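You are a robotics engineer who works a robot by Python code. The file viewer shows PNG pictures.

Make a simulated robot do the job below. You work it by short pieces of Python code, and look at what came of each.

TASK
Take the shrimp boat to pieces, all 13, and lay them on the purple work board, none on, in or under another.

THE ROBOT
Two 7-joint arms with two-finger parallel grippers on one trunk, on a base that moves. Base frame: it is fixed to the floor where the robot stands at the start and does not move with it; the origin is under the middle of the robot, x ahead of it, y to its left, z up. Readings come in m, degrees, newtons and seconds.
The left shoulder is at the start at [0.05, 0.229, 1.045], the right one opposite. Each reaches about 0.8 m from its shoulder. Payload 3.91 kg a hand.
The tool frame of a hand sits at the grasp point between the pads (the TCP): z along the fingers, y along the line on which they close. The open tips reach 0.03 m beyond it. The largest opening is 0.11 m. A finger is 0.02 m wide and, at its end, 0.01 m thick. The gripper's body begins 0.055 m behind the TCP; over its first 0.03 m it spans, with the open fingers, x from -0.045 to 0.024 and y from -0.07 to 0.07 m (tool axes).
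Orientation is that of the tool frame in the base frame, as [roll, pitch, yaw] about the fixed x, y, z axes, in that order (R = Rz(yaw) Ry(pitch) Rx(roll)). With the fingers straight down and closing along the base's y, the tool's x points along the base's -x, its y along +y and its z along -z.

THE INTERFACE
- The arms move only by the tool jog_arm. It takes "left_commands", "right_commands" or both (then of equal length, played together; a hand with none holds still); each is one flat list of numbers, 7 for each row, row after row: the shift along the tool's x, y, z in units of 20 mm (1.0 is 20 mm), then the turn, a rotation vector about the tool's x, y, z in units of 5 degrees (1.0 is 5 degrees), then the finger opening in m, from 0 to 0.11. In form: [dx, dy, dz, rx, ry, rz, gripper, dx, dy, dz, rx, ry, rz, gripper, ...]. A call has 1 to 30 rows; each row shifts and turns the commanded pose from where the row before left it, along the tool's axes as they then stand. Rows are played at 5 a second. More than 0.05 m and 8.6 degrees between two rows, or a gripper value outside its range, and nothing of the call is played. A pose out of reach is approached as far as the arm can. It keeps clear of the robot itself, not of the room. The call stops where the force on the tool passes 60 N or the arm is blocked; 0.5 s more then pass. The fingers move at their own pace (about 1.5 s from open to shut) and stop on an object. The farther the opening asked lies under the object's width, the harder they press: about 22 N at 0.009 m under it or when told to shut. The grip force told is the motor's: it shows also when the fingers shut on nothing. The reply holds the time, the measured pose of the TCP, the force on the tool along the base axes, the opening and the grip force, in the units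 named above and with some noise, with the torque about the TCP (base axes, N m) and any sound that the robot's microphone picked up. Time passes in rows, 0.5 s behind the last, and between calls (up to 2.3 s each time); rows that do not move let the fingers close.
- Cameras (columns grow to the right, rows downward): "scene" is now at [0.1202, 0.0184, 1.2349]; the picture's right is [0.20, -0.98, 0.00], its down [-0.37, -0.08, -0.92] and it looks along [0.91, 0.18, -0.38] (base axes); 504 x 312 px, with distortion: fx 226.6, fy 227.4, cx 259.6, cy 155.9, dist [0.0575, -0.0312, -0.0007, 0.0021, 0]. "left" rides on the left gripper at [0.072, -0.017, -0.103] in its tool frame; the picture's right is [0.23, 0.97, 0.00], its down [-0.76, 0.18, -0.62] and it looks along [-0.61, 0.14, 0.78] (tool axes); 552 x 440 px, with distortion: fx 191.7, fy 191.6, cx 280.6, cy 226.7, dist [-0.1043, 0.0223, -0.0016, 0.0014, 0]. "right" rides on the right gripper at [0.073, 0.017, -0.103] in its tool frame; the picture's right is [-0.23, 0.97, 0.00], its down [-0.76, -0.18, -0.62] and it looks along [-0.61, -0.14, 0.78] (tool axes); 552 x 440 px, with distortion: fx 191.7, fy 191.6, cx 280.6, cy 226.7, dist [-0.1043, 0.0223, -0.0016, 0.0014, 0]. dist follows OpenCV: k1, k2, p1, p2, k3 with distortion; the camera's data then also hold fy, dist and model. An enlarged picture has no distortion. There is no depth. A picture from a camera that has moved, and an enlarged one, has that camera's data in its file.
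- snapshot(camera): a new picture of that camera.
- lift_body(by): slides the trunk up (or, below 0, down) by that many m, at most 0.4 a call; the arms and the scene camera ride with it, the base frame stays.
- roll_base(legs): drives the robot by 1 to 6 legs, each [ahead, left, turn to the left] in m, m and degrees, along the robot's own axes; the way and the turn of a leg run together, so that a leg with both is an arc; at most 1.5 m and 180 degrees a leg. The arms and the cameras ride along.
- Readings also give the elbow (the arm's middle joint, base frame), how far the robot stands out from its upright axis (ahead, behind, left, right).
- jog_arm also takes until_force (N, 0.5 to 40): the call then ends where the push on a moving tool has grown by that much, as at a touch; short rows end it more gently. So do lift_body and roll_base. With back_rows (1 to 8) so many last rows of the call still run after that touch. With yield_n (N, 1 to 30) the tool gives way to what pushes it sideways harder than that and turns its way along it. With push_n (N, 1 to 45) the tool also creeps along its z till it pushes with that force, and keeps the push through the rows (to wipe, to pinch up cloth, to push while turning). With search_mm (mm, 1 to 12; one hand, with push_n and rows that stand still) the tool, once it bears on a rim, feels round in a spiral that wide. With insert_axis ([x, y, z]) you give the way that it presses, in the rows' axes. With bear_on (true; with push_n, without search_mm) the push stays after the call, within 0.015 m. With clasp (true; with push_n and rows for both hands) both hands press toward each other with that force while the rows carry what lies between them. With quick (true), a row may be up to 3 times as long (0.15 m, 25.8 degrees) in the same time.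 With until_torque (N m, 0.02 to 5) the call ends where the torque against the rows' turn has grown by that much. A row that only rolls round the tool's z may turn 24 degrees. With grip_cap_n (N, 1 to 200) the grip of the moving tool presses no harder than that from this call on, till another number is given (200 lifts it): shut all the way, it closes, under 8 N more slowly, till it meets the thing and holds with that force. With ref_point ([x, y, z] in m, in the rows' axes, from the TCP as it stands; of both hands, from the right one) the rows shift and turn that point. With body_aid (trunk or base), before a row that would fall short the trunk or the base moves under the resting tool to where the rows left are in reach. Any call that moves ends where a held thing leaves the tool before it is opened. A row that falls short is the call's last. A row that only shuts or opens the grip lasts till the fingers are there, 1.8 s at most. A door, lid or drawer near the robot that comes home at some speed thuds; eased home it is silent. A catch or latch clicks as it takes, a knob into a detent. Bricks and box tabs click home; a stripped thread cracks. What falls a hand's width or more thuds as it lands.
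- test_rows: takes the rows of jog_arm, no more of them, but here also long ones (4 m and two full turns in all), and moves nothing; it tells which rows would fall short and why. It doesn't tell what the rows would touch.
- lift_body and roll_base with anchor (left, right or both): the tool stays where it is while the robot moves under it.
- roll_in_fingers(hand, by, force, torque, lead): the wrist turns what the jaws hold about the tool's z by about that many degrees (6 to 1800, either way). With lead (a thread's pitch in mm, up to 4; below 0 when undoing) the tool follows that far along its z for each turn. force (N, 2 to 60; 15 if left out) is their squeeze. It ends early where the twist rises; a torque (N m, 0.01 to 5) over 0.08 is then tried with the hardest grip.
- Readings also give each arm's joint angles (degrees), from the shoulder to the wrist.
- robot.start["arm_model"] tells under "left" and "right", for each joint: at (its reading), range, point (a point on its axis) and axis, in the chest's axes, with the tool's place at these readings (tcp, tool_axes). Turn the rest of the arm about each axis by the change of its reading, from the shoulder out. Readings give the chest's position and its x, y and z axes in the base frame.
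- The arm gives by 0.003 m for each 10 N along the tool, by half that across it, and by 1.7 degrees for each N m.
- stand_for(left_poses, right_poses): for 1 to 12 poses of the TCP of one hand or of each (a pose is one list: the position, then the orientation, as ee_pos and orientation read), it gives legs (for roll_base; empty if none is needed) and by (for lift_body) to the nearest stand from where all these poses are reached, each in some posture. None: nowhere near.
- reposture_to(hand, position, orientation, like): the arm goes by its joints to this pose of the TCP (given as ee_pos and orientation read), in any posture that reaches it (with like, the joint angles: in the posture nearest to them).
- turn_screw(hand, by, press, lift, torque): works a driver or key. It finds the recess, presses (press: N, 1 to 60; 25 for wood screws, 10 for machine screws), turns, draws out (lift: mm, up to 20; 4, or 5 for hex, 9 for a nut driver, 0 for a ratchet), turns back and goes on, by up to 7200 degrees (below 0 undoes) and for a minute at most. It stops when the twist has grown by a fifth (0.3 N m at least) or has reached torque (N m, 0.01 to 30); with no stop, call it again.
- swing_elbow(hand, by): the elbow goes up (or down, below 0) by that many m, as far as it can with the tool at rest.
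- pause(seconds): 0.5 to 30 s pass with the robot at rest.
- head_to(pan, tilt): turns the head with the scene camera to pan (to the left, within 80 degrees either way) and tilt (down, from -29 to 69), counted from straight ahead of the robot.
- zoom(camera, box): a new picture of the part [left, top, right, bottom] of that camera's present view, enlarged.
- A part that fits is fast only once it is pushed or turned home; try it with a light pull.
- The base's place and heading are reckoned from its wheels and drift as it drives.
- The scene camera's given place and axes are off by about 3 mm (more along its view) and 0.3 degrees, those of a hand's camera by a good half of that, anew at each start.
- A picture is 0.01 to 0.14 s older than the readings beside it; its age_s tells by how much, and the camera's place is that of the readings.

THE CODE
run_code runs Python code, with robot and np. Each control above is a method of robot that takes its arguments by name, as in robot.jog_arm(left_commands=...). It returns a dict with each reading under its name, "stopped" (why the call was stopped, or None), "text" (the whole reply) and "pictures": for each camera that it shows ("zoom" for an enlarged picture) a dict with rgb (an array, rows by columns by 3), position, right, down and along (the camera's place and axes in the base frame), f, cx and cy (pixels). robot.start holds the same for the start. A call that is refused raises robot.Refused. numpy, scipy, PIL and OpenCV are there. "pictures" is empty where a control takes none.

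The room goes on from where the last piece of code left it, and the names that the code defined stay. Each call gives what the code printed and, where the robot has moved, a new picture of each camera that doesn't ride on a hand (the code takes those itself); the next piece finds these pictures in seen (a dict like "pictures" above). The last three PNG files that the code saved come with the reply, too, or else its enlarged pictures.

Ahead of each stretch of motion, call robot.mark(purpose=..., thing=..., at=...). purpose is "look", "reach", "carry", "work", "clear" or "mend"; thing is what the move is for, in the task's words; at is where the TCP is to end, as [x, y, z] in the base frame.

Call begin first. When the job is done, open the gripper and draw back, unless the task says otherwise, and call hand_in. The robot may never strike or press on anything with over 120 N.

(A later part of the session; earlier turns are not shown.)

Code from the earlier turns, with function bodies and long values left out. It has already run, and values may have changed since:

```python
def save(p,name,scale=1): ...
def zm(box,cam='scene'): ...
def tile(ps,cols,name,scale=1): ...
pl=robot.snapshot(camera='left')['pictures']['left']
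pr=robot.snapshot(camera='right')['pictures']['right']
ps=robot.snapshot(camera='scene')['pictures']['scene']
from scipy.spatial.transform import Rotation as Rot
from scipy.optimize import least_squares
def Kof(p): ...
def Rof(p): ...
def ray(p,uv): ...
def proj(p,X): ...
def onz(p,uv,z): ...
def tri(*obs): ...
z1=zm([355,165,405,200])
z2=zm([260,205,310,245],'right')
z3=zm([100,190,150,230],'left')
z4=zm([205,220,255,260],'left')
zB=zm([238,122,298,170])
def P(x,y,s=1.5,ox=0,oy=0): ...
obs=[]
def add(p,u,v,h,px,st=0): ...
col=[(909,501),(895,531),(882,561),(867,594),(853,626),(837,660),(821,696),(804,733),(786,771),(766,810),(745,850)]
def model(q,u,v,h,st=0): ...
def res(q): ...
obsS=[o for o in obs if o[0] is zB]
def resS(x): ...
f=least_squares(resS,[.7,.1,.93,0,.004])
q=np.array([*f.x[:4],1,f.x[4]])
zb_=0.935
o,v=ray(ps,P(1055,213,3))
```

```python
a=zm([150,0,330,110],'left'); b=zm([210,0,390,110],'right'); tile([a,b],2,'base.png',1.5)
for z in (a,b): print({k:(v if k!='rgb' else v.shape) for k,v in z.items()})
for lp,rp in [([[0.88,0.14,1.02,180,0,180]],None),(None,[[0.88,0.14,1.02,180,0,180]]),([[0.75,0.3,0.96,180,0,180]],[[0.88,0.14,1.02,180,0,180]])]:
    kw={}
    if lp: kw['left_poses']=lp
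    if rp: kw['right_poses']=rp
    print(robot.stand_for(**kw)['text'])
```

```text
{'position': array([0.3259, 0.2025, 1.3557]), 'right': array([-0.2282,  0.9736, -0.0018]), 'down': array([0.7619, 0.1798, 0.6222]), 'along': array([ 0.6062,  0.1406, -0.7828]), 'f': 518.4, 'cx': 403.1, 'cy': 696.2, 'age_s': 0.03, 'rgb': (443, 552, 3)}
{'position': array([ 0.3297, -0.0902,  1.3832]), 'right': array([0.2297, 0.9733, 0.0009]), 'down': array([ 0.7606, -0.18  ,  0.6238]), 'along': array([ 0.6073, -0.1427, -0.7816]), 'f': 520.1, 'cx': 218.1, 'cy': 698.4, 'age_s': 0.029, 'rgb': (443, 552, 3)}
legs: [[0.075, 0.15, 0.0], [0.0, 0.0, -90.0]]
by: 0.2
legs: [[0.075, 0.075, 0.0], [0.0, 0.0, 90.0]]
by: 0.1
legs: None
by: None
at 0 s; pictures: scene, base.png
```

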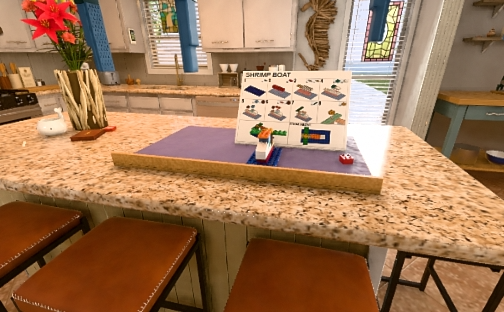

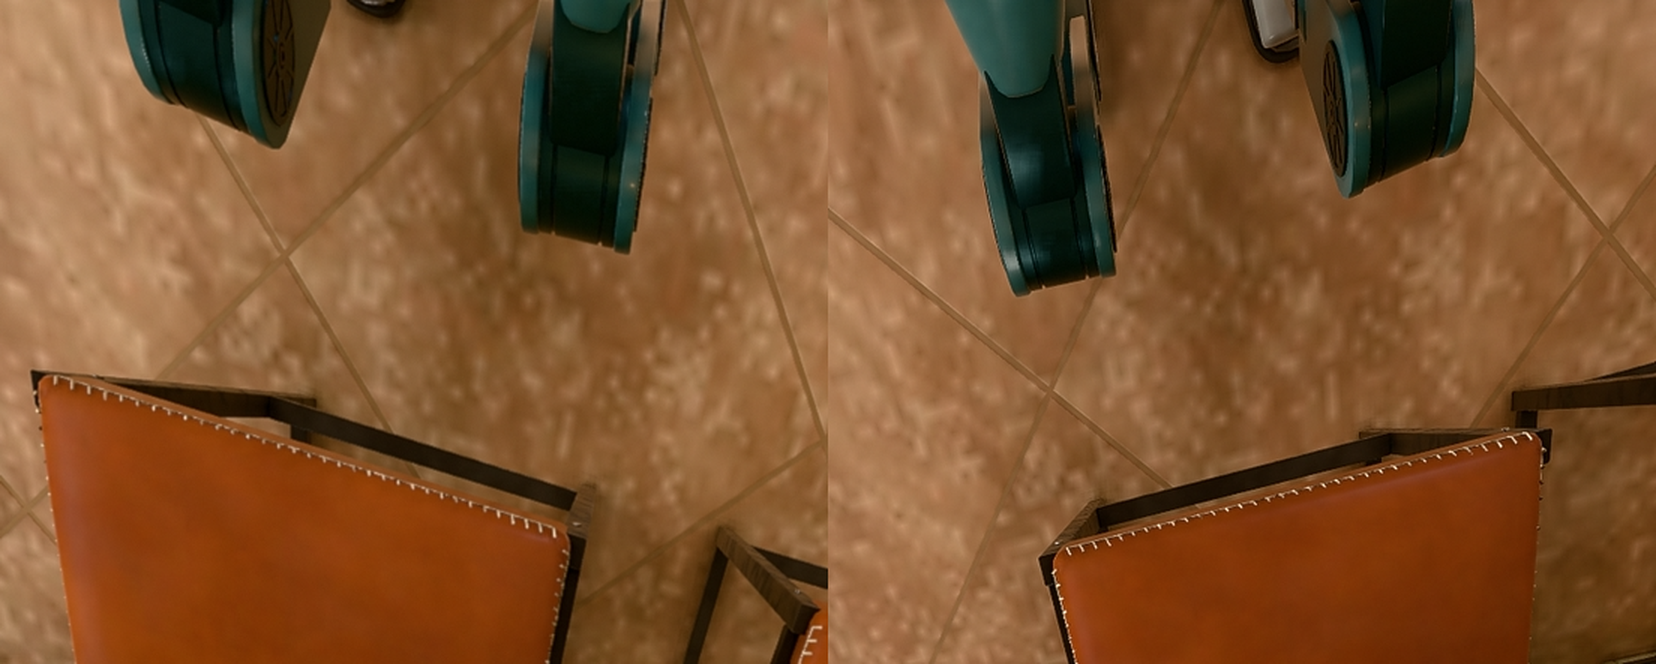

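```python
for n,c,d in [('kneeL in',(530,233),(1350,197)),('kneeL out',(625,254),(1455,154)),('kneeR in',(275,148),(1108,277)),('kneeR out',(160,98),(1020,295)),('stool top R',(32,371),(1040,557)),('stool top L',(590,534),(1550,430)),('stool foot L',(597,484),(1362,433)),('stool foot R',(316,400),(1096,500)),('stool2 foot',(720,527),(1512,393))]:
    print(n,tri((a,P(*c)),(b,P(*d,ox=828))))
for x in (0.62,0.68,0.72,0.76,0.80,0.84):
    r=robot.stand_for(left_poses=[[x,0.32,1.0,180,0,180]],right_poses=[[x,-0.1,1.0,180,0,180]]); print(x,r['text'].replace('\n',' '))
```

```text
kneeL in (array([0.2169, 0.1088, 0.4025]), [0.002148189653619577, 0.0021481896536195604])
kneeL out (array([0.2137, 0.1912, 0.4211]), [0.002860758022884202, 0.002860758022884241])
kneeR in (array([ 0.2148, -0.1072,  0.3875]), [0.0022051003569883852, 0.0022051003569885106])
kneeR out (array([ 0.2109, -0.187 ,  0.4119]), [0.0019023570619804704, 0.0019023570619804474])
stool top R (array([ 0.3899, -0.2019,  0.6267]), [0.0008621356329638937, 0.0008621356329639137])
stool top L (array([0.3983, 0.2049, 0.6184]), [0.004073540375308238, 0.00407354037530806])
stool foot L (array([ 0.4014,  0.2036, -0.0716]), [0.006807440930314941, 0.006807440930314962])
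stool foot R (array([ 0.3922, -0.1956, -0.0402]), [0.002445116067411903, 0.0024451160674118784])
stool2 foot (array([0.4037, 0.3888, 0.0044]), [0.004077206132675518, 0.004077206132675547])
0.62 legs: [[0.075, 0.075, 0.0]] by: 0.1
0.68 legs: [[0.075, 0.075, 0.0]] by: 0.1
0.72 legs: None by: None
0.76 legs: None by: None
0.8 legs: None by: None
0.84 legs: None by: None
at 0 s; pictures: scene
```

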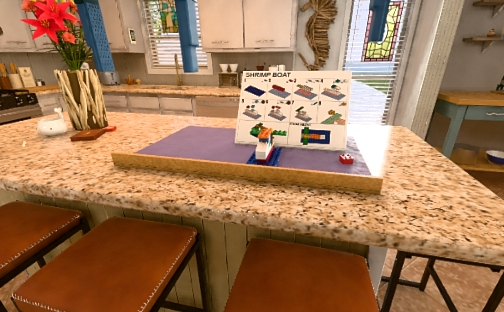

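```python
AM=robot.start['arm_model']
def fk(h,qd,full=False):
    m=AM[h]; R=np.eye(3); t=np.zeros(3); pts=[]; axs=[]
    for i in range(7):
        ax=np.array(m['axis'][i],float); ax/=np.linalg.norm(ax); p=np.array(m['point'][i],float)
        pts.append(R@p+t); axs.append(R@ax)
        Ri=Rot.from_rotvec(ax*np.radians(qd[i]-m['at'][i])).as_matrix()
        t=R@(p-Ri@p)+t; R=R@Ri
    T=np.array(m['tool_axes'],float).T; u,s,vt=np.linalg.svd(T); T=u@vt
    pos=R@np.array(m['tcp'])+t
    return (pos,R@T,np.array(pts),np.array(axs)) if full else (pos,R@T)
def ik(h,pos,R,q0,wreg=1e-5):
    lo,hi=np.array(AM[h]['range']).T
    def f(qq):
        p,M=fk(h,qq); return np.r_[(p-pos)*10,Rot.from_matrix(M@R.T).as_rotvec(),wreg*(qq-q0)]
    s=least_squares(f,np.clip(q0,lo+1.01,hi-1.01),bounds=(lo+1,hi-1),x_scale=30,max_nfev=60)
    return s.x,np.linalg.norm(s.fun[:3])/10,np.degrees(np.linalg.norm(s.fun[3:6]))
def ori(az,el,cam):
    # fingers point along azimuth az, el degrees under the horizontal; cam=+1 camera on upper/front side, -1 on lower/rear side
    a,e=np.radians([az,el]); z=np.array([np.cos(a)*np.cos(e),np.sin(a)*np.cos(e),-np.sin(e)])
    x=cam*np.array([np.cos(a)*np.sin(e),np.sin(a)*np.sin(e),np.cos(e)])
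    return np.array([x,np.cross(z,x),z]).T
print(fk('left',AM['left']['at'])[0], ori(0,90,-1))
for h in ('left','right'):
    p,M,pts,axs=fk(h,np.zeros(7),True); print(h,p,M,pts,axs,sep='\n')
chest=np.array([0.145,0.19,1.17])
def sols(h,tip,R,n=12,ch=None):
    ch=chest if ch is None else ch
    rng=np.random.default_rng(0); out=[]
    lo,hi=np.array(AM[h]['range']).T
    for k in range(n):
        q0=np.array([90,20,rng.uniform(-140,140),40,rng.uniform(-150,150),rng.choice([-80,80]),rng.uniform(-150,150)])
        s,e,a=ik(h,np.array(tip)-R[:,2]*.03-ch,R,q0)
        if e<.001 and a<.5: out.append(s)
    return out
for h,az in (('left',-90),('right',90)):
  for el in (10,45,90):
    for cam in (1,-1):
        S_=sols(h,[0.74,0.19,0.99],ori(az,el,cam),8)
        print(h,el,cam,len(S_))
        for s in S_[:4]: print('   ',s.round(0),(fk(h,s,True)[2][3]+chest).round(2))
```

```text
[0.3972 0.2201 0.2067] [[-1. -0.  0.]
 [-0.  1.  0.]
 [-0.  0. -1.]]
left
[ 0.0499  0.2292 -0.8   ]
[[-1.     -0.0001 -0.    ]
 [-0.0001  1.      0.0001]
 [ 0.      0.0001 -1.    ]]
[[ 0.05    0.1646  0.    ]
 [ 0.05    0.229   0.    ]
 [ 0.05    0.229  -0.093 ]
 [ 0.07    0.2291 -0.31  ]
 [ 0.05    0.2291 -0.4059]
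 [ 0.05    0.2291 -0.61  ]
 [ 0.05    0.2292 -0.665 ]]
[[ 0.     -1.      0.    ]
 [ 1.      0.     -0.0001]
 [ 0.0001 -0.0001  1.    ]
 [ 0.0001 -1.     -0.0001]
 [-0.     -0.0001  1.    ]
 [ 0.0001 -1.     -0.0001]
 [ 0.     -0.0001  1.    ]]
right
[ 0.05  -0.229 -0.8  ]
[[-1.     -0.0001 -0.    ]
 [-0.0001  1.      0.0001]
 [ 0.      0.0001 -1.    ]]
[[ 0.05   -0.1646  0.    ]
 [ 0.05   -0.229   0.    ]
 [ 0.05   -0.229  -0.0931]
 [ 0.07   -0.229  -0.31  ]
 [ 0.05   -0.229  -0.4061]
 [ 0.05   -0.2289 -0.61  ]
 [ 0.05   -0.2289 -0.665 ]]
[[ 0.     -1.      0.    ]
 [-1.      0.      0.0001]
 [-0.      0.0001 -1.    ]
 [-0.     -1.     -0.0001]
 [-0.      0.0001 -1.    ]
 [ 0.0001 -1.     -0.0002]
 [-0.      0.0001 -1.    ]]
left 10 1 8
    [  85.   23. -112.   53.   12.   60. -110.] [0.49 0.52 1.14]
    [ 49.  -4.   5.  53.  74. -94. 102.] [0.44 0.4  0.98]
    [ 55.  16. -38.  53. -63.  73. -80.] [0.45 0.49 1.01]
    [  97.   14. -146.   53.   49.   67. -124.] [0.5  0.48 1.19]
left 10 -1 7
    [  52.  -13.   26.   53.   53. -103.  -83.] [0.45 0.36 1.  ]
    [ 49.  -4.   5.  53.  74. -94. -78.] [0.44 0.4  0.98]
    [ 50.   7. -16.  53. -85.  83. 103.] [0.45 0.45 0.99]
    [  97.   14. -145.   53. -133.  -67. -124.] [0.5  0.49 1.19]
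left 45 1 6
    [ 109.   12. -138.   59.    3.   53.  -88.] [0.49 0.47 1.25]
    [ 60.   2. -20.  59.  63. -97. 120.] [0.47 0.42 1.03]
    [ 68.  14. -47.  59.  89. -83. 124.] [0.48 0.48 1.07]
    [ 111.   10. -143.   59.    9.   53.  -91.] [0.49 0.46 1.26]
left 45 -1 5
    [  59.  -15.   12.   59.   28. -110.  -73.] [0.46 0.34 1.03]
    [ 60.   2. -20.  59.  63. -96. -60.] [0.47 0.42 1.03]
    [  94.   21. -104.   59.  142.  -58.  -68.] [0.49 0.51 1.19]
    [  61.  -22.   26.   59.   13. -112.  -80.] [0.46 0.31 1.05]
left 90 1 4
    [  86.   -7.  -64.   36.   66. -102.  129.] [0.5  0.36 1.16]
    [ 108.  -11. -136.   36.  -39.   80.  -56.] [0.49 0.35 1.25]
    [ 97.  -5. -98.  36. -79.  90. -49.] [0.5  0.37 1.2 ]
    [ 101.   -6. -111.   36.  -65.   86.  -51.] [0.5  0.37 1.22]
left 90 -1 5
    [  77.  -15.  -28.   36.   26. -111.  -59.] [0.49 0.33 1.12]
    [  80.  -11.  -43.   36.   43. -108.  -55.] [0.49 0.35 1.13]
    [ 106.   -9. -129.   36.  133.  -81.  -54.] [0.49 0.35 1.24]
    [  76.  -17.  -21.   36.   17. -111.  -62.] [0.48 0.32 1.12]
right 10 1 8
    [  80.   25. -100.   53.   -0.   59. -104.] [ 0.48 -0.15  1.12]
    [ 49.  -4.   6.  53.  74. -94. 102.] [ 0.44 -0.02  0.98]
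    [ 54.  15. -36.  53. -66.  74. -80.] [ 0.45 -0.11  1.01]
    [  97.   14. -146.   53.   48.   67. -124.] [ 0.5  -0.1   1.19]
right 10 -1 7
    [  52.  -13.   26.   53.   53. -103.  -83.] [0.45 0.02 1.  ]
    [ 49.  -4.   5.  53.  75. -94. -78.] [ 0.44 -0.02  0.98]
    [ 50.   5. -14.  53. -87.  84. 103.] [ 0.44 -0.06  0.99]
    [  97.   14. -145.   53. -132.  -67. -124.] [ 0.5  -0.1   1.19]
right 45 1 6
    [ 109.   11. -140.   59.    5.   53.  -89.] [ 0.49 -0.09  1.26]
    [ 59.   0. -16.  59.  59. -98. 119.] [ 0.47 -0.03  1.03]
    [ 68.  14. -47.  59.  88. -83. 124.] [ 0.48 -0.1   1.07]
    [ 111.   10. -143.   59.    9.   53.  -91.] [ 0.49 -0.08  1.26]
right 45 -1 5
    [  59.  -15.   12.   59.   28. -110.  -73.] [0.46 0.04 1.03]
    [ 60.   2. -20.  59.  63. -96. -60.] [ 0.47 -0.04  1.03]
    [  94.   21. -104.   59.  142.  -58.  -68.] [ 0.49 -0.13  1.19]
    [  61.  -22.   26.   59.   13. -112.  -80.] [0.46 0.07 1.05]
right 90 1 4
    [  86.   -7.  -63.   36.   65. -102.  129.] [0.5  0.02 1.16]
    [ 110.  -13. -145.   36.  -30.   78.  -58.] [0.48 0.04 1.26]
    [ 97.  -5. -98.  36. -79.  90. -49.] [0.5  0.01 1.2 ]
    [ 101.   -6. -111.   36.  -65.   86.  -51.] [0.5  0.01 1.22]
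right 90 -1 5
    [  77.  -15.  -27.   36.   25. -111.  -60.] [0.49 0.05 1.12]
    [  80.  -11.  -43.   36.   43. -108.  -55.] [0.49 0.03 1.13]
    [ 106.   -9. -128.   36.  132.  -81.  -54.] [0.49 0.03 1.24]
    [  77.  -16.  -24.   36.   22. -111.  -61.] [0.49 0.06 1.12]
at 0 s; pictures: none, as the robot has not moved
```

```python
from scipy.spatial.transform import Slerp
last=robot.start
def pose(h,r=None):
    r=r or last
    return np.array(r[h+'_ee_pos'],float),Rot.from_euler('xyz',r[h+'_orientation'],degrees=True).as_matrix()
def rows_from(p0,R0,seq):
    out=[]
    for p,R,g in seq:
        d=R0.T@(p-p0)/0.02; w=np.degrees(Rot.from_matrix(R0.T@R).as_rotvec())/5
        out+= [*map(float,d),*map(float,w),float(np.clip(g,0,.11))]; p0,R0=p,R
    return out
def tcp(tip,R): return np.array(tip,float)-R[:,2]*.03
off=np.array([0.145,0.19,0.126])
def emul(Ltip,LR,Rtip,RR,gl=.04,gr=.04):
    seqs={}
    for h,tip,R,g in (('left',Ltip,LR,gl),('right',Rtip,RR,gr)):
        p=tcp(tip,R)-off; s=1 if h=='left' else -1
        seqs[h]=rows_from(*pose(h),[(p+[0,s*.08,.1],ori(-90*s,90,1),g),(p+[0,s*.06,.03],R,g),(p+[0,s*.02,.01],R,g),(p,R,g)])
    return robot.test_rows(left_commands=seqs['left'],right_commands=seqs['right'])
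r=emul([.74,.19,.995],ori(-90,15,1),[.74,.19,1.018],ori(90,75,1)); print(r.keys()); print(r['text'])
for al,be in [(15,0),(15,7),(30,15),(30,30),(45,30),(45,45)]:
    print(al,be,emul([.74,.19,.975],ori(-90,al,1),[.74,.19,.998],ori(90,90-be,1))['text'])
```

```text
dict_keys(['stopped', 'text', 'every row is in reach', 'pictures'])
every row is in reach
15 0 every row is in reach
15 7 every row is in reach
30 15 every row is in reach
30 30 every row is in reach
45 30 every row is in reach
45 45 every row is in reach
at 0 s; pictures: scene
```

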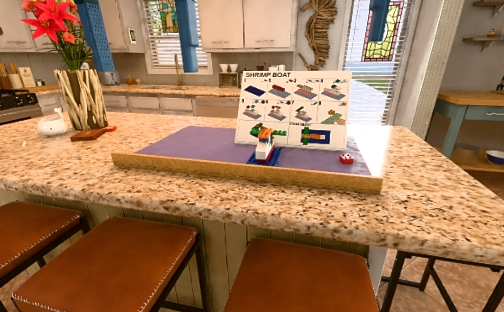

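```python
for al,be in [(45,15),(45,0),(60,0),(85,0)]:
    print(al,be,emul([.74,.19,.975],ori(-90,al,1),[.74,.19,.998],ori(90,90-be,1))['text'])
for x in (.76,.78,.80):
    print(x,emul([x,.19,.975],ori(-90,15,1),[x,.19,.998],ori(90,80,1))['text'])
```

```text
45 15 every row is in reach
45 0 every row is in reach
60 0 left hand would fall short: row 4 (row 4: the arm would meet the other arm; short by 0.014 m and 0.0 degrees; another posture of the arm reaches the last pose; with body_aid the robot looks for a place from which the rows are in reach)
right hand would fall short: row 4 (row 4: the arm would meet the other arm; short by 0.013 m and 0.0 degrees; another posture of the arm reaches the last pose; with body_aid the robot looks for a place from which the rows are in reach)
85 0 left hand would fall short: row 3, 4 (row 3: the arm would meet the other arm; short by 0.044 m and 0.0 degrees; another posture of the arm reaches the last pose; with body_aid the robot looks for a place from which the rows are in reach)
right hand would fall short: row 3, 4 (row 3: the arm would meet the other arm; short by 0.029 m and 0.0 degrees; another posture of the arm reaches the last pose; with body_aid the robot looks for a place from which the rows are in reach)
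0.76 every row is in reach
0.78 right hand would fall short: row 1, 2, 4 (row 1: the arm is stretched; short by 0.015 m and 4.0 degrees; no clear posture reaches the last pose from here; it does with the base 0.1 m ahead and 0.0 to the left; it does with the tool turned by [21.0, -21.0, -4.0] degrees about the base axes; with body_aid the robot looks for a place from which the rows are in reach)
0.8 left hand would fall short: row 1, 2, 3, 4 (row 1: the arm is stretched; short by 0.023 m and 5.0 degrees; the last pose is in reach with the trunk moved by -0.05 m; with body_aid the robot looks for a place from which the rows are in reach)
right hand would fall short: row 1, 2, 3, 4 (row 1: the arm is stretched; short by 0.061 m and 14.0 degrees; no clear posture reaches the last pose from here; it does with the base 0.1 m ahead and 0.0 to the left; it does with the tool turned by [21.0, -21.0, -4.0] degrees about the base axes; with body_aid the robot looks for a place from which the rows are in reach)
at 0 s; pictures: scene
```

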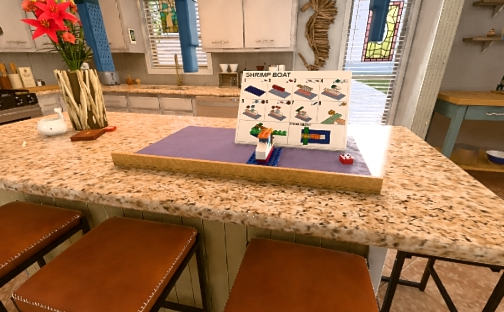

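```python
robot.mark(purpose='reach',thing='shrimp boat',at=[0.40,0.22,1.375])
last=robot.lift_body(by=0.125); print(last['text'])
a=zm([150,0,330,110],'left'); b=zm([210,0,390,110],'right'); tile([a,b],2,'base.png',1.5)
```

```text
time: 2.1
left_ee_pos: [0.3982, 0.2197, 1.3765]
left_orientation: [-179.9, -0.1, 180.0]
left_ft_force: [-0.8, -0.2, -0.1]
left_moment: [0.01, 0.02, -0.01]
left_width: 0.1098
left_grasp_force: 0.1
left_joint angles: [156.8, 27.8, -124.0, 68.3, 141.3, -115.2, 34.3]
left_elbow: [0.1716, 0.3595, 1.4236]
right_ee_pos: [0.4037, -0.1061, 1.4039]
right_orientation: [179.9, 0.2, 179.9]
right_ft_force: [-0.9, 0.4, -0.1]
right_moment: [-0.03, 0.0, 0.0]
right_width: 0.1098
right_grasp_force: 0.0
right_joint angles: [157.4, 6.6, -131.6, 51.9, -23.3, 115.2, -145.3]
right_elbow: [0.1782, -0.251, 1.4505]
trunk travel left (down, up): [-0.39, 0.113]
robot x, y, heading: [0.0006, 0.0026, -0.1]
stands out: [0.45, 0.295, 0.433, 0.324]
chest position: [0.0007, 0.0003, 1.1688]
chest axes: [[1.0, 0.0, -0.0003], [0.0, 1.0, -0.0001], [0.0003, 0.0001, 1.0]]
head pan, tilt: [11.4, 22.4]
at 2 s; pictures: scene, base.png
```

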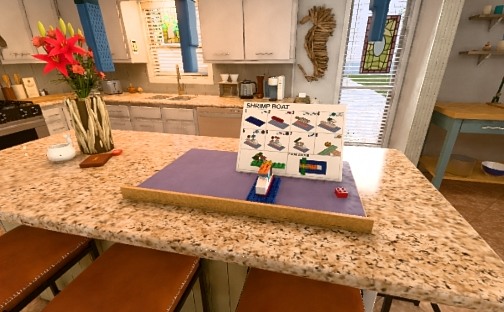

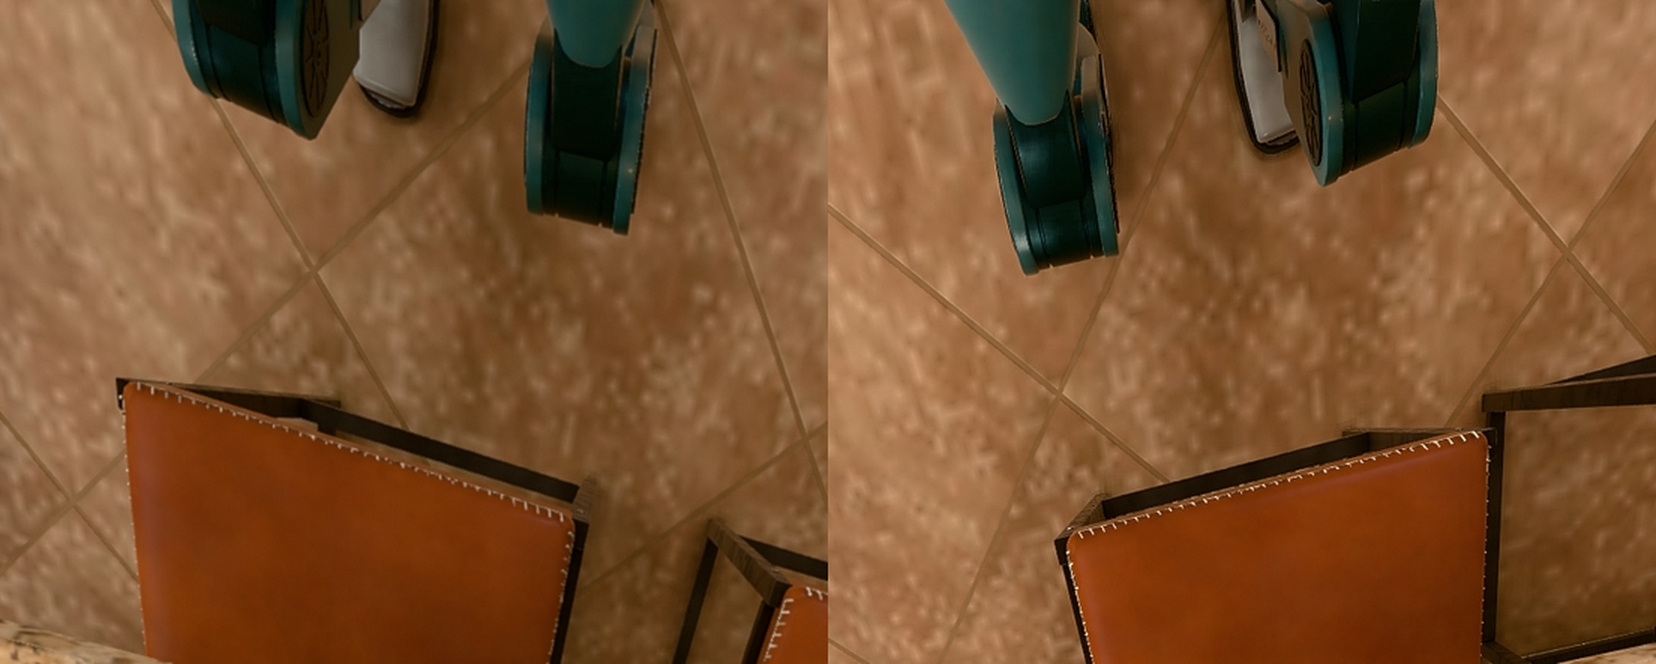

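```python
for n,c,d in [('kneeL in',(530,213),(1327,185)),('kneeL out',(622,235),(1420,147)),('kneeR in',(310,138),(1112,257)),('kneeR out',(210,97),(1030,274)),('stool top R',(117,379),(1057,541)),('stool top L',(590,520),(1497,428))]:
    print(n,tri((a,P(*c)),(b,P(*d,ox=828))))
print('footR',onz(a,P(405,117),0.01),'footL',onz(b,P(1280,153,ox=828),0.01))
for x in (0.72,0.76):
    r=robot.stand_for(left_poses=[[x,0.35,1.0,180,0,180]],right_poses=[[x,-0.05,1.0,180,0,180]]); print(x,r['text'].replace('\n',' '))
```

```text
kneeL in (array([0.1982, 0.102 , 0.4681]), [0.0020068509587568375, 0.002006850958756847])
kneeL out (array([0.1929, 0.1858, 0.4639]), [0.0026457985748318965, 0.0026457985748319355])
kneeR in (array([ 0.1934, -0.1001,  0.4351]), [0.0025238184466091686, 0.002523818446609097])
kneeR out (array([ 0.1892, -0.1806,  0.4471]), [0.001256229838757245, 0.0012562298387571913])
stool top R (array([ 0.3905, -0.1988,  0.6338]), [0.001434729921272452, 0.0014347299212724301])
stool top L (array([0.3981, 0.2039, 0.6303]), [0.0029810512067123696, 0.0029810512067123284])
footR [ 0.0912 -0.1085  0.01  ] footL [0.1013 0.1305 0.01  ]
0.72 legs: None by: None
0.76 legs: None by: None
at 2 s; pictures: scene
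```

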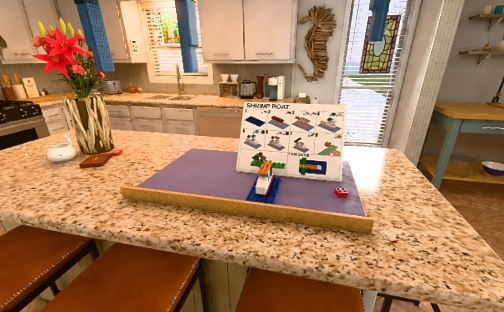

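```python
for L,R_ in [([0.6,-0.6,1.0],[0.6,-1.05,1.0]),([0.8,-0.6,1.0],[0.8,-1.05,1.0]),([0.9,-0.6,1.0],[0.9,-1.05,1.0]),([0.70,0.379,1.0],[0.70,-0.079,1.0]),([0.71,0.379,1.0],[0.71,-0.079,1.0]),([0.73,0.379,1.0],[0.73,-0.079,1.0]),([0.75,0.379,1.0],[0.75,-0.079,1.0]),([0.75,0.229,1.0],[0.75,-0.229,1.0]),([0.75,0.529,1.0],[0.75,0.071,1.0])]:
    r=robot.stand_for(left_poses=[L+[180,0,180]],right_poses=[R_+[180,0,180]]); print(L,R_,r['text'].replace('\n',' '))
```

```text
[0.6, -0.6, 1.0] [0.6, -1.05, 1.0] legs: [[0.225, -0.525, 0.0]] by: 0.0
[0.8, -0.6, 1.0] [0.8, -1.05, 1.0] legs: [[0.375, -0.525, 0.0]] by: 0.0
[0.9, -0.6, 1.0] [0.9, -1.05, 1.0] legs: [[0.45, -0.675, 0.0]] by: 0.0
[0.7, 0.379, 1.0] [0.7, -0.079, 1.0] legs: [[0.075, 0.15, 0.0]] by: 0.0
[0.71, 0.379, 1.0] [0.71, -0.079, 1.0] legs: None by: None
[0.73, 0.379, 1.0] [0.73, -0.079, 1.0] legs: None by: None
[0.75, 0.379, 1.0] [0.75, -0.079, 1.0] legs: None by: None
[0.75, 0.229, 1.0] [0.75, -0.229, 1.0] legs: None by: None
[0.75, 0.529, 1.0] [0.75, 0.071, 1.0] legs: None by: None
at 2 s; pictures: scene
```

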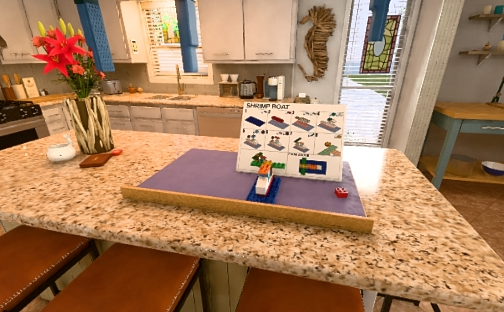

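```python
robot.mark(purpose='reach',thing='shrimp boat',at=[0.473,0.37,1.376])
t0=last['time']
last=robot.roll_base(legs=[[0.075,0.15,0]]); print(t0,last['text'])
a=zm([150,0,400,190],'left'); b=zm([170,0,420,190],'right'); tile([a,b],2,'base.png',1.5)
```

```text
2.1 time: 4.2
left_ee_pos: [0.4724, 0.3677, 1.3763]
left_orientation: [-179.9, -0.1, 180.0]
left_ft_force: [0.0, 0.3, -0.7]
left_moment: [-0.01, 0.0, 0.01]
left_width: 0.1098
left_grasp_force: 0.0
left_joint angles: [156.8, 27.8, -123.9, 68.2, 141.3, -115.2, 34.3]
left_elbow: [0.2483, 0.5073, 1.4244]
right_ee_pos: [0.4771, 0.0409, 1.405]
right_orientation: [179.9, 0.2, 179.9]
right_ft_force: [0.4, 0.2, 0.4]
right_moment: [-0.02, 0.02, 0.0]
right_width: 0.1098
right_grasp_force: 0.0
right_joint angles: [157.4, 6.6, -131.6, 51.7, -23.3, 115.3, -145.3]
right_elbow: [0.2563, -0.1, 1.4514]
trunk travel left (down, up): [-0.389, 0.114]
robot x, y, heading: [0.0765, 0.1502, 0.2]
stands out: [0.45, 0.295, 0.433, 0.324]
chest position: [0.0754, 0.147, 1.1702]
chest axes: [[1.0, 0.0006, 0.0003], [-0.0006, 1.0, 0.0003], [-0.0003, -0.0003, 1.0]]
head pan, tilt: [11.4, 22.3]
at 4 s; pictures: scene, base.png
```

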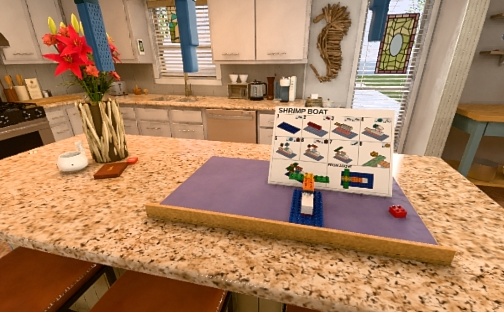

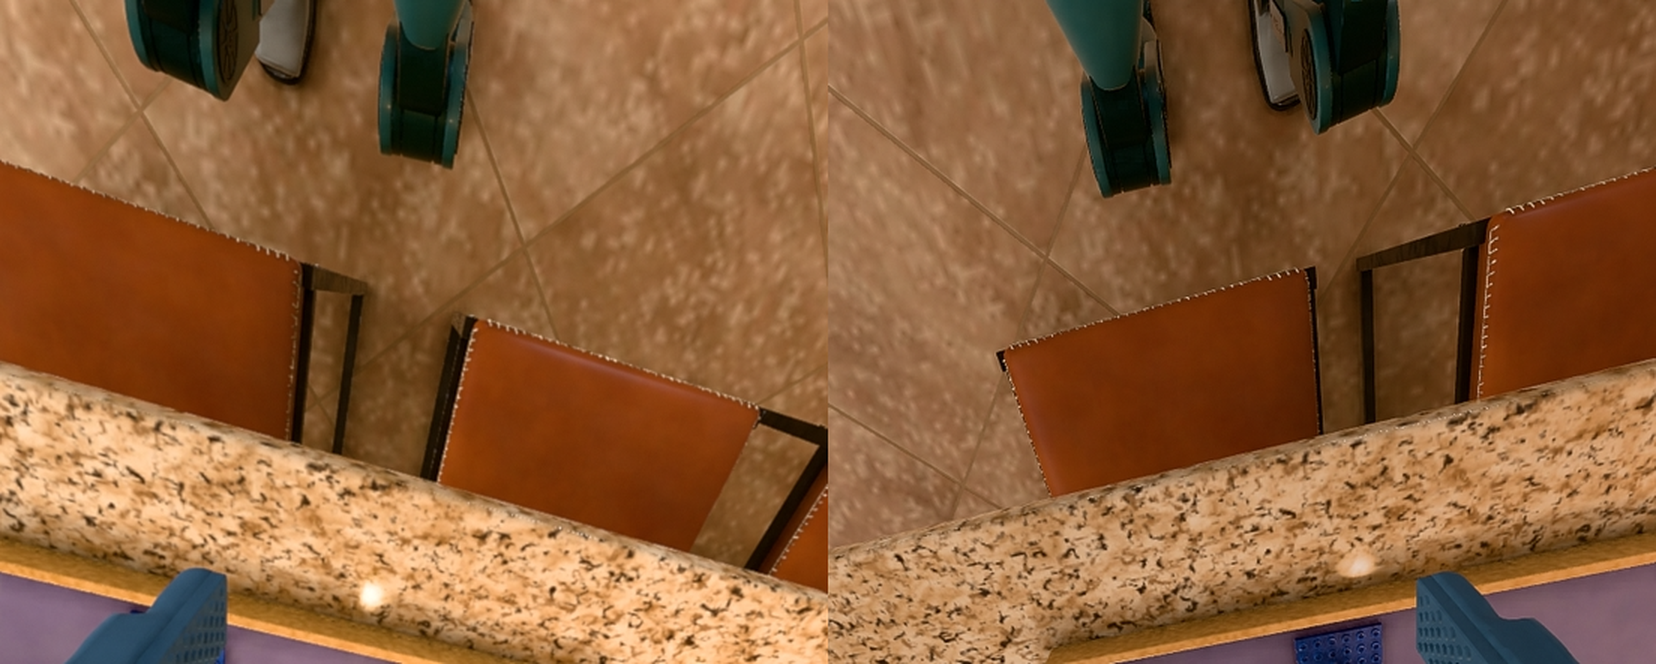

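```python
robot.mark(purpose='reach',thing='shrimp boat',at=[0.557,0.368,1.376])
t0=last['time']
last=robot.roll_base(legs=[[0.085,0.0,0]]); print(t0,last['stopped'],last['text'])
a=zm([150,0,400,190],'left'); b=zm([170,0,420,190],'right'); tile([a,b],2,'base.png',1.5)
```

```text
4.2 stopped in leg 1: the robot was blocked (base on something outside, ahead, 0.19 m up); the commanded pose is now the measured one time: 8.6
left_ee_pos: [0.4954, 0.3684, 1.3756]
left_orientation: [-179.9, -0.2, 180.0]
left_ft_force: [0.1, -0.7, 0.4]
left_moment: [0.02, -0.03, -0.03]
left_width: 0.1098
left_grasp_force: 0.0
left_joint angles: [156.8, 27.8, -124.0, 68.2, 141.3, -115.3, 34.3]
left_elbow: [0.2706, 0.5083, 1.4249]
right_ee_pos: [0.5022, 0.0412, 1.4045]
right_orientation: [179.9, 0.2, 179.9]
right_ft_force: [-0.3, 0.5, 0.2]
right_moment: [-0.01, 0.0, -0.02]
right_width: 0.1098
right_grasp_force: 0.0
right_joint angles: [157.4, 6.6, -131.6, 51.7, -23.3, 115.3, -145.3]
right_elbow: [0.2791, -0.1023, 1.4482]
trunk travel left (down, up): [-0.389, 0.114]
robot x, y, heading: [0.096, 0.1486, -0.0]
stands out: [0.451, 0.295, 0.433, 0.324]
chest position: [0.098, 0.1491, 1.1685]
chest axes: [[1.0, 0.0002, -0.0003], [-0.0002, 1.0, 0.0], [0.0003, 0.0, 1.0]]
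head pan, tilt: [11.4, 22.4]
stops so far: 1
stopped in leg 1: the robot was blocked (base on something outside, ahead, 0.19 m up); the commanded pose is now the measured one
at 9 s; pictures: scene, base.png
```

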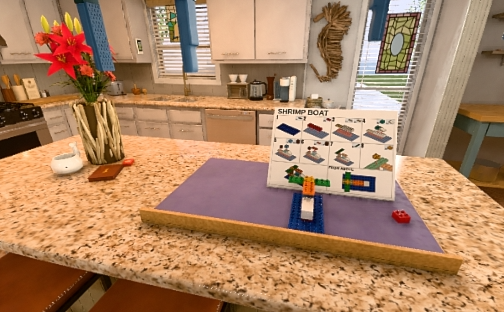

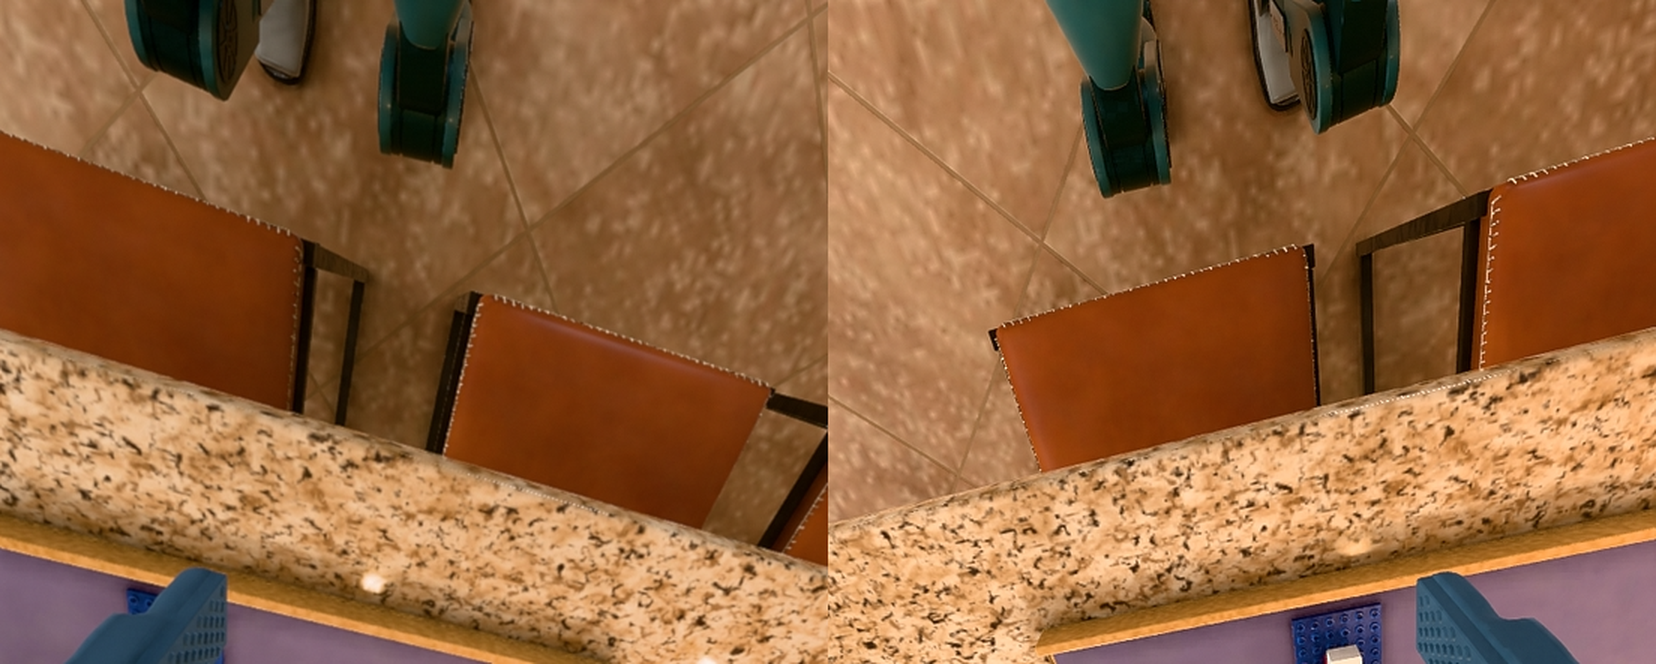

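```python
zB=zm([275,168,340,240]); save(zB,'boat.png',3); print({k:(v if k!='rgb' else v.shape) for k,v in zB.items()})
ps=robot.snapshot(camera='scene')['pictures']['scene']; save(ps,'s.png',3)
pr=robot.snapshot(camera='right')['pictures']['right']
zR=zm([285,175,375,245],'right'); save(zR,'r.png',2); print({k:(v if k!='rgb' else v.shape) for k,v in zR.items()})
```

```text
{'position': array([0.219 , 0.167 , 1.3591]), 'right': array([ 0.1979, -0.9802,  0.    ]), 'down': array([-0.3731, -0.0753, -0.9247]), 'along': array([ 0.9064,  0.183 , -0.3807]), 'f': 993.6, 'cx': 43.8, 'cy': -52.6, 'age_s': 0.047, 'rgb': (313, 504, 3)}
{'position': array([0.4287, 0.0586, 1.508 ]), 'right': array([0.228 , 0.9736, 0.0003]), 'down': array([ 0.7602, -0.1782,  0.6247]), 'along': array([ 0.6083, -0.1421, -0.7809]), 'f': 1139.9, 'cx': -26.2, 'cy': 323.7, 'age_s': 0.017, 'rgb': (443, 552, 3)}
at 9 s; pictures: boat.png, s.png, r.png
```

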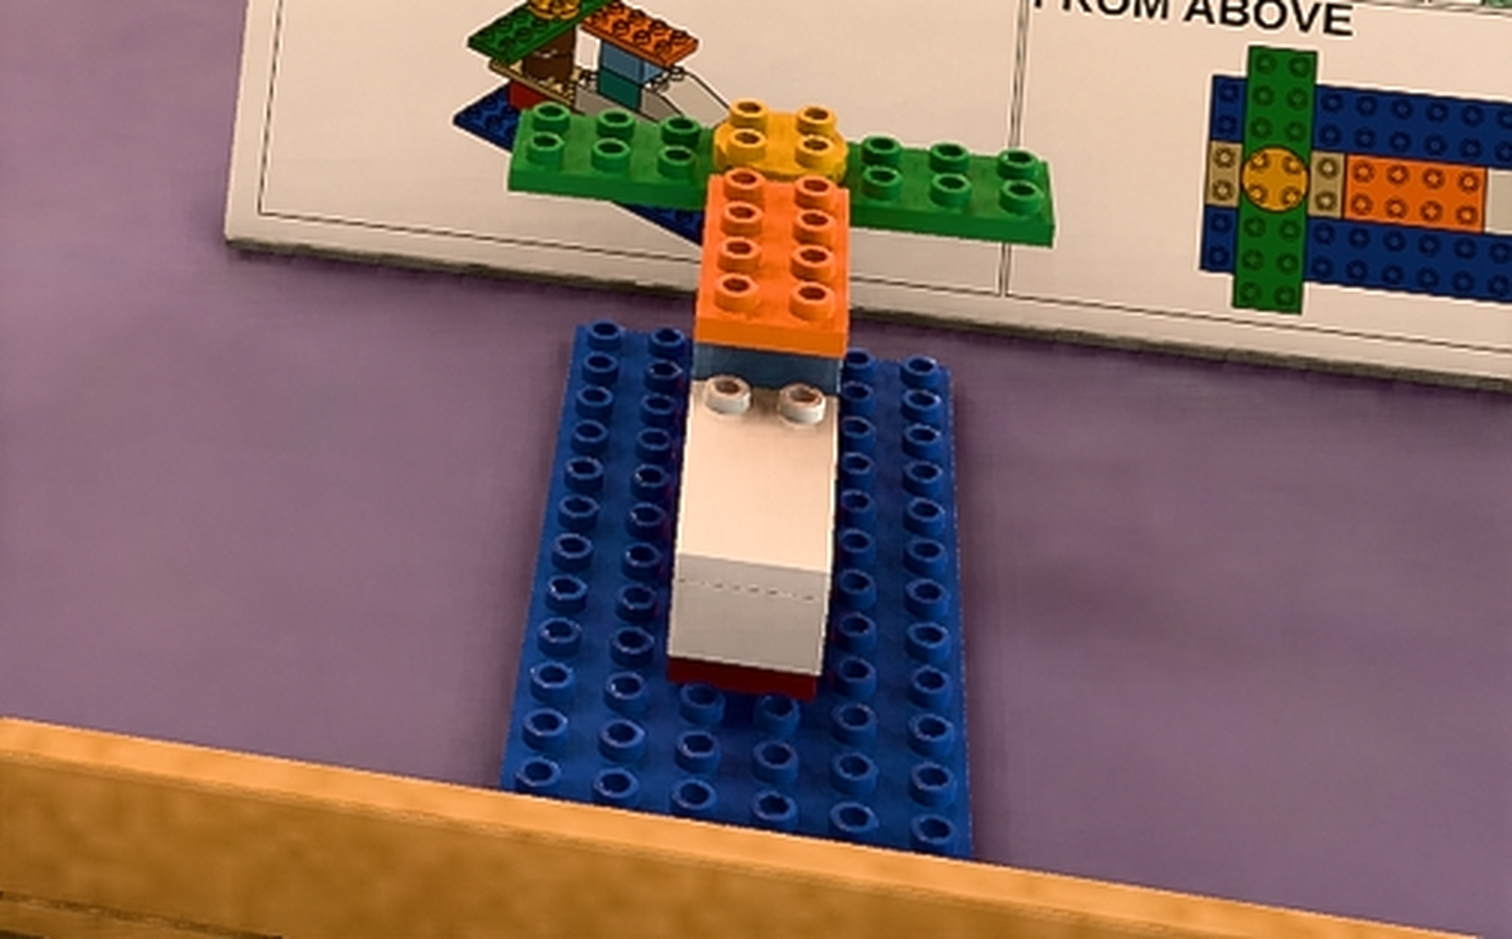

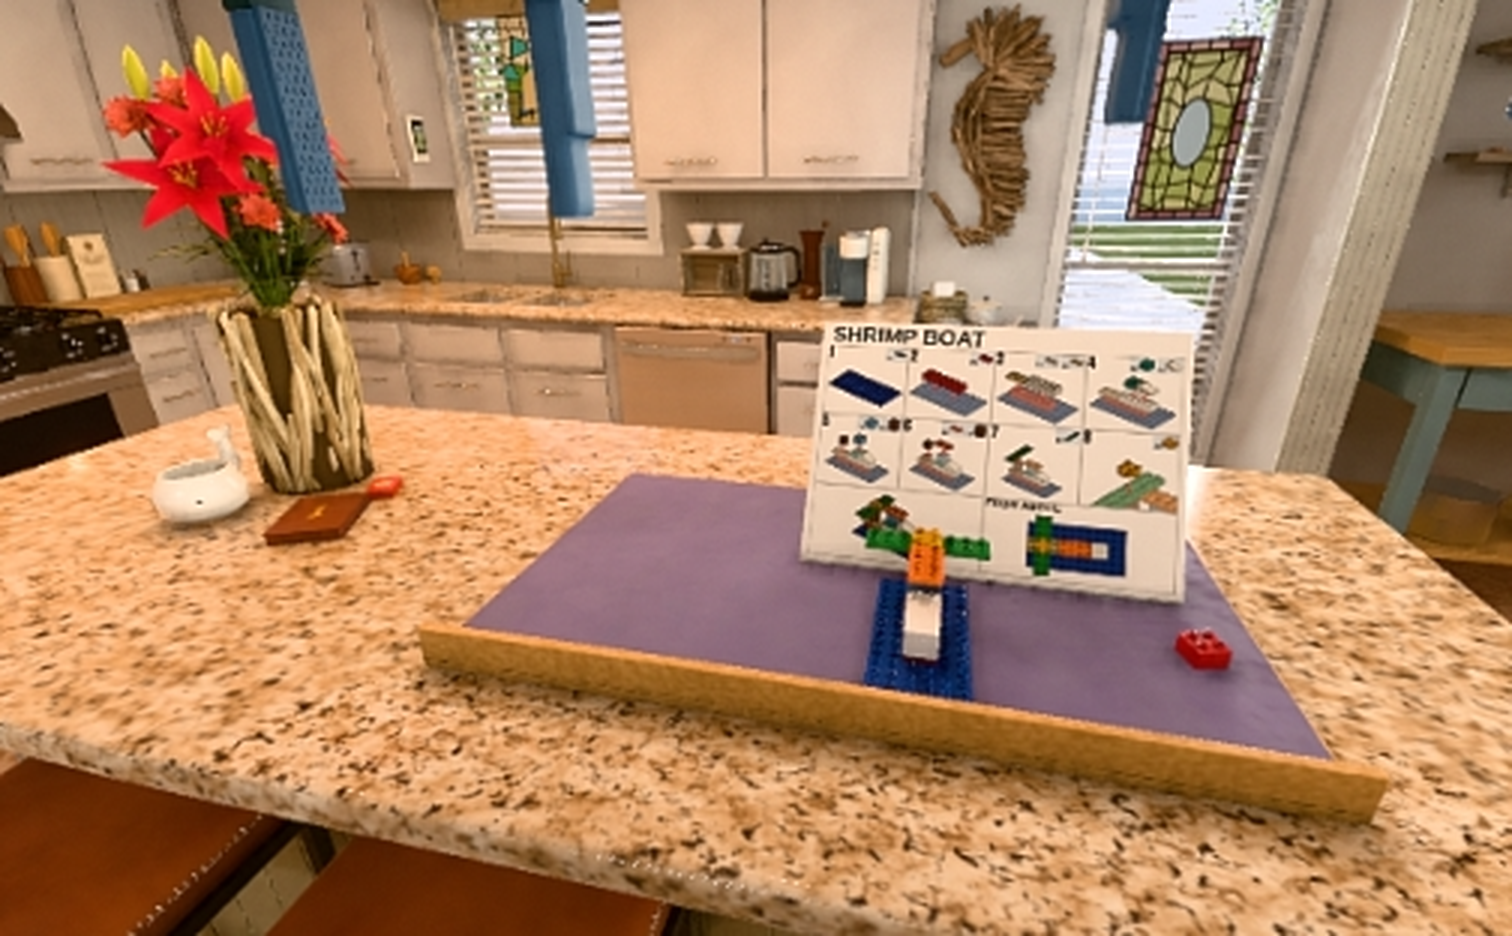

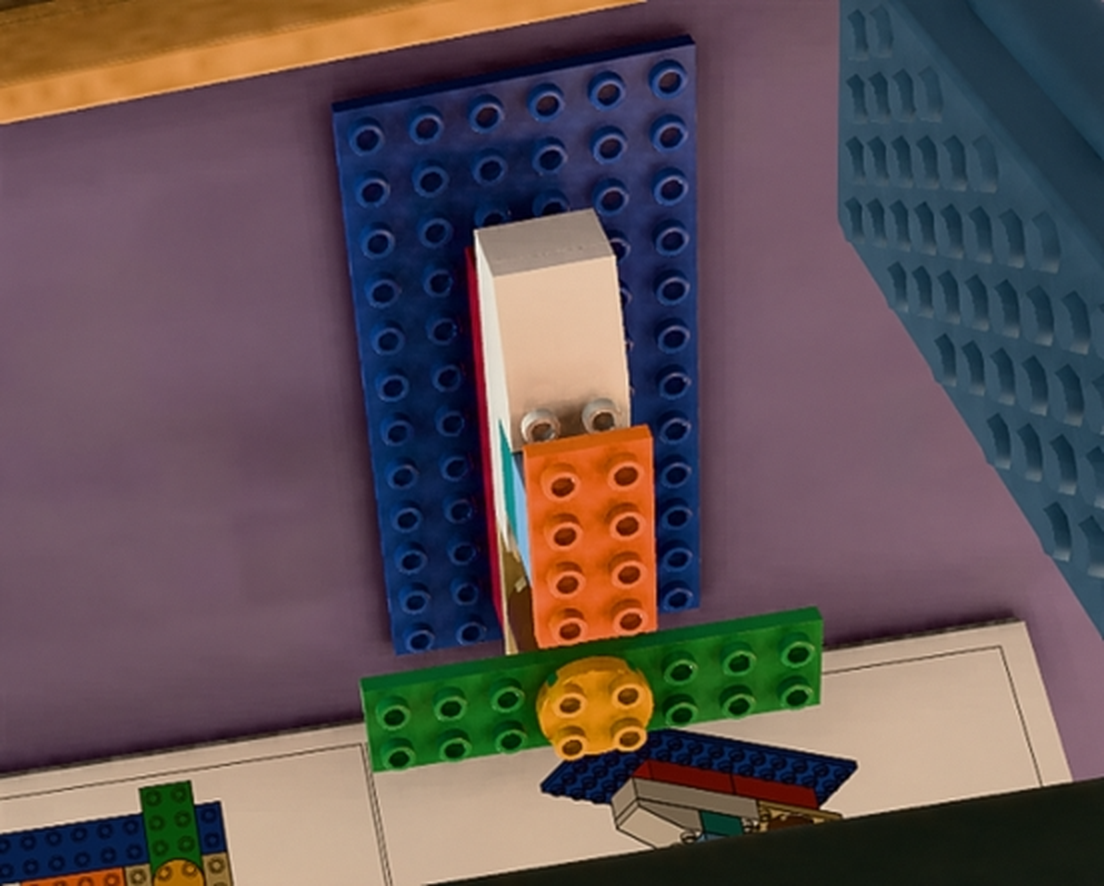

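```python
SH=0.0036
def B(bp,u,v,h):
    # bp=(x,y,z,psi): centre of the base plate's underside, psi = azimuth of the bow; v positive to the bow's right-hand (initially +y)
    x0,y0,z0,psi=bp; a=np.array([np.cos(psi),np.sin(psi),0]); b=np.array([np.sin(psi),-np.cos(psi),0])
    return np.array([x0,y0,z0])+a*(u-6)*.016+b*v*.016+np.array([0,0,h/1000])
def fitboat(ob,bp0,fixz=None,verbose=True):
    def mk(x): return np.array([x[0],x[1],x[2] if fixz is None else fixz,x[3]])
    def rs(x): return np.concatenate([proj(p,B(mk(x),u,v,h))[0]-px for p,u,v,h,px in ob])
    f=least_squares(rs,bp0,x_scale=[.001,.001,.001,.01]); x=mk(f.x)
    if verbose: print(x[:3],round(np.degrees(x[3]),2),'res max %.1f rms %.2f'%(np.abs(f.fun).max(),f.fun.std()))
    return x
def mkobs(p,s,L,ox=0,oy=0): return [(p,u,v,h,P(*c,s=s,ox=ox,oy=oy)) for u,v,h,c in L]
oS=mkobs(zB,3,[(.5,2.5,10,(605,329)),(.5,-2.5,10,(921,365)),(11.5,2.5,10,(537,771)),(11.5,-2.5,10,(932,828)),(5.5,2.5,10,(578,506)),(5.5,-2.5,10,(926,550)),(11.5,-.5,10,(773,805)),(8.5,2.5,10,(557,630)),(8.5,-2.5,10,(929,680)),
 (7.5,.5,93.2,(735,285)),(7.5,-.5,93.2,(813,292)),(4.5,.5,93.2,(743,178)),(4.5,-.5,93.2,(816,184)),(1.5,3.5,80.4,(550,111)),(2.5,3.5,80.4,(546,141)),(1.5,-3.5,80.4,(1016,157)),(2.5,-3.5,80.4,(1020,189)),(1.5,.5,86.8,(748,108)),(1.5,-.5,86.8,(816,113)),(7.5,.5,67.6,(728,387)),(7.5,-.5,67.6,(803,395)),(10,1,25.6,(668,656)),(10,-1,25.6,(823,676))])
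oR=mkobs(zR,2,[(11.5,-2.5,10,(366,138)),(11.5,2.5,10,(668,79)),(.5,-2.5,10,(419,640)),(.5,2.5,10,(678,597)),(6.5,-2.5,10,(392,387)),(6.5,2.5,10,(674,338)),(11.5,.5,10,(546,103)),
 (7.5,-.5,93.2,(562,485)),(7.5,.5,93.2,(626,475)),(4.5,-.5,93.2,(569,629)),(4.5,.5,93.2,(630,620)),(2.5,-3.5,80.4,(394,715)),(1.5,-3.5,80.4,(399,757)),(2.5,3.5,80.4,(798,653)),(1.5,3.5,80.4,(797,696)),(1.5,-.5,86.8,(572,747)),(1.5,.5,86.8,(631,738)),(7.5,-.5,67.6,(541,429)),(7.5,.5,67.6,(602,419))])
bp0=[.81,.14,.934,np.pi]
bS=fitboat(oS,bp0); bR=fitboat(oR,bp0); bp=fitboat(oS+oR,bp0)
zbd=0.934
print('rim top back',[onz(ps,P(*c,s=3),0.968) for c in [(425,622),(900,692),(1385,770)]])
print('rim bottom front',[onz(ps,P(*c,s=3),0.924) for c in [(425,666),(900,745),(1372,821)]])
print('edge',[onz(ps,P(*c,s=3),0.924) for c in [(0,722),(300,790),(700,873),(980,930)]])
print('card',[onz(ps,P(*c,s=3),0.934) for c in [(800,562),(1183,604)]],'red',onz(ps,P(1203,643,s=3),0.955))
print('board',[onz(ps,P(*c,s=3),0.934) for c in [(465,625),(630,474),(1328,757),(1188,540)]])
```

```text
[0.811  0.1414 0.9362] 178.71 res max 0.9 rms 0.41
[0.8115 0.1434 0.9339] 178.87 res max 1.0 rms 0.38
[0.8085 0.1422 0.9378] 178.86 res max 2.2 rms 0.80
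rim top back [array([0.7004, 0.6155, 0.968 ]), array([0.6897, 0.1594, 0.968 ]), array([ 0.6799, -0.1825,  0.968 ])]
rim bottom front [array([0.6899, 0.6171, 0.924 ]), array([0.6771, 0.1563, 0.924 ]), array([ 0.6751, -0.1843,  0.924 ])]
edge [array([0.548 , 0.9327, 0.924 ]), array([0.5407, 0.6126, 0.924 ]), array([0.5335, 0.2866, 0.924 ]), array([0.5328, 0.102 , 0.924 ])]
card [array([0.9411, 0.2874, 0.934 ]), array([ 0.9381, -0.1371,  0.934 ])] red [ 0.835  -0.1184  0.955 ]
board [array([0.7453, 0.6102, 0.934 ]), array([1.1615, 0.6034, 0.934 ]), array([ 0.726 , -0.1765,  0.934 ]), array([ 1.0987, -0.1919,  0.934 ])]
at 9 s; pictures: none, as the robot has not moved
```

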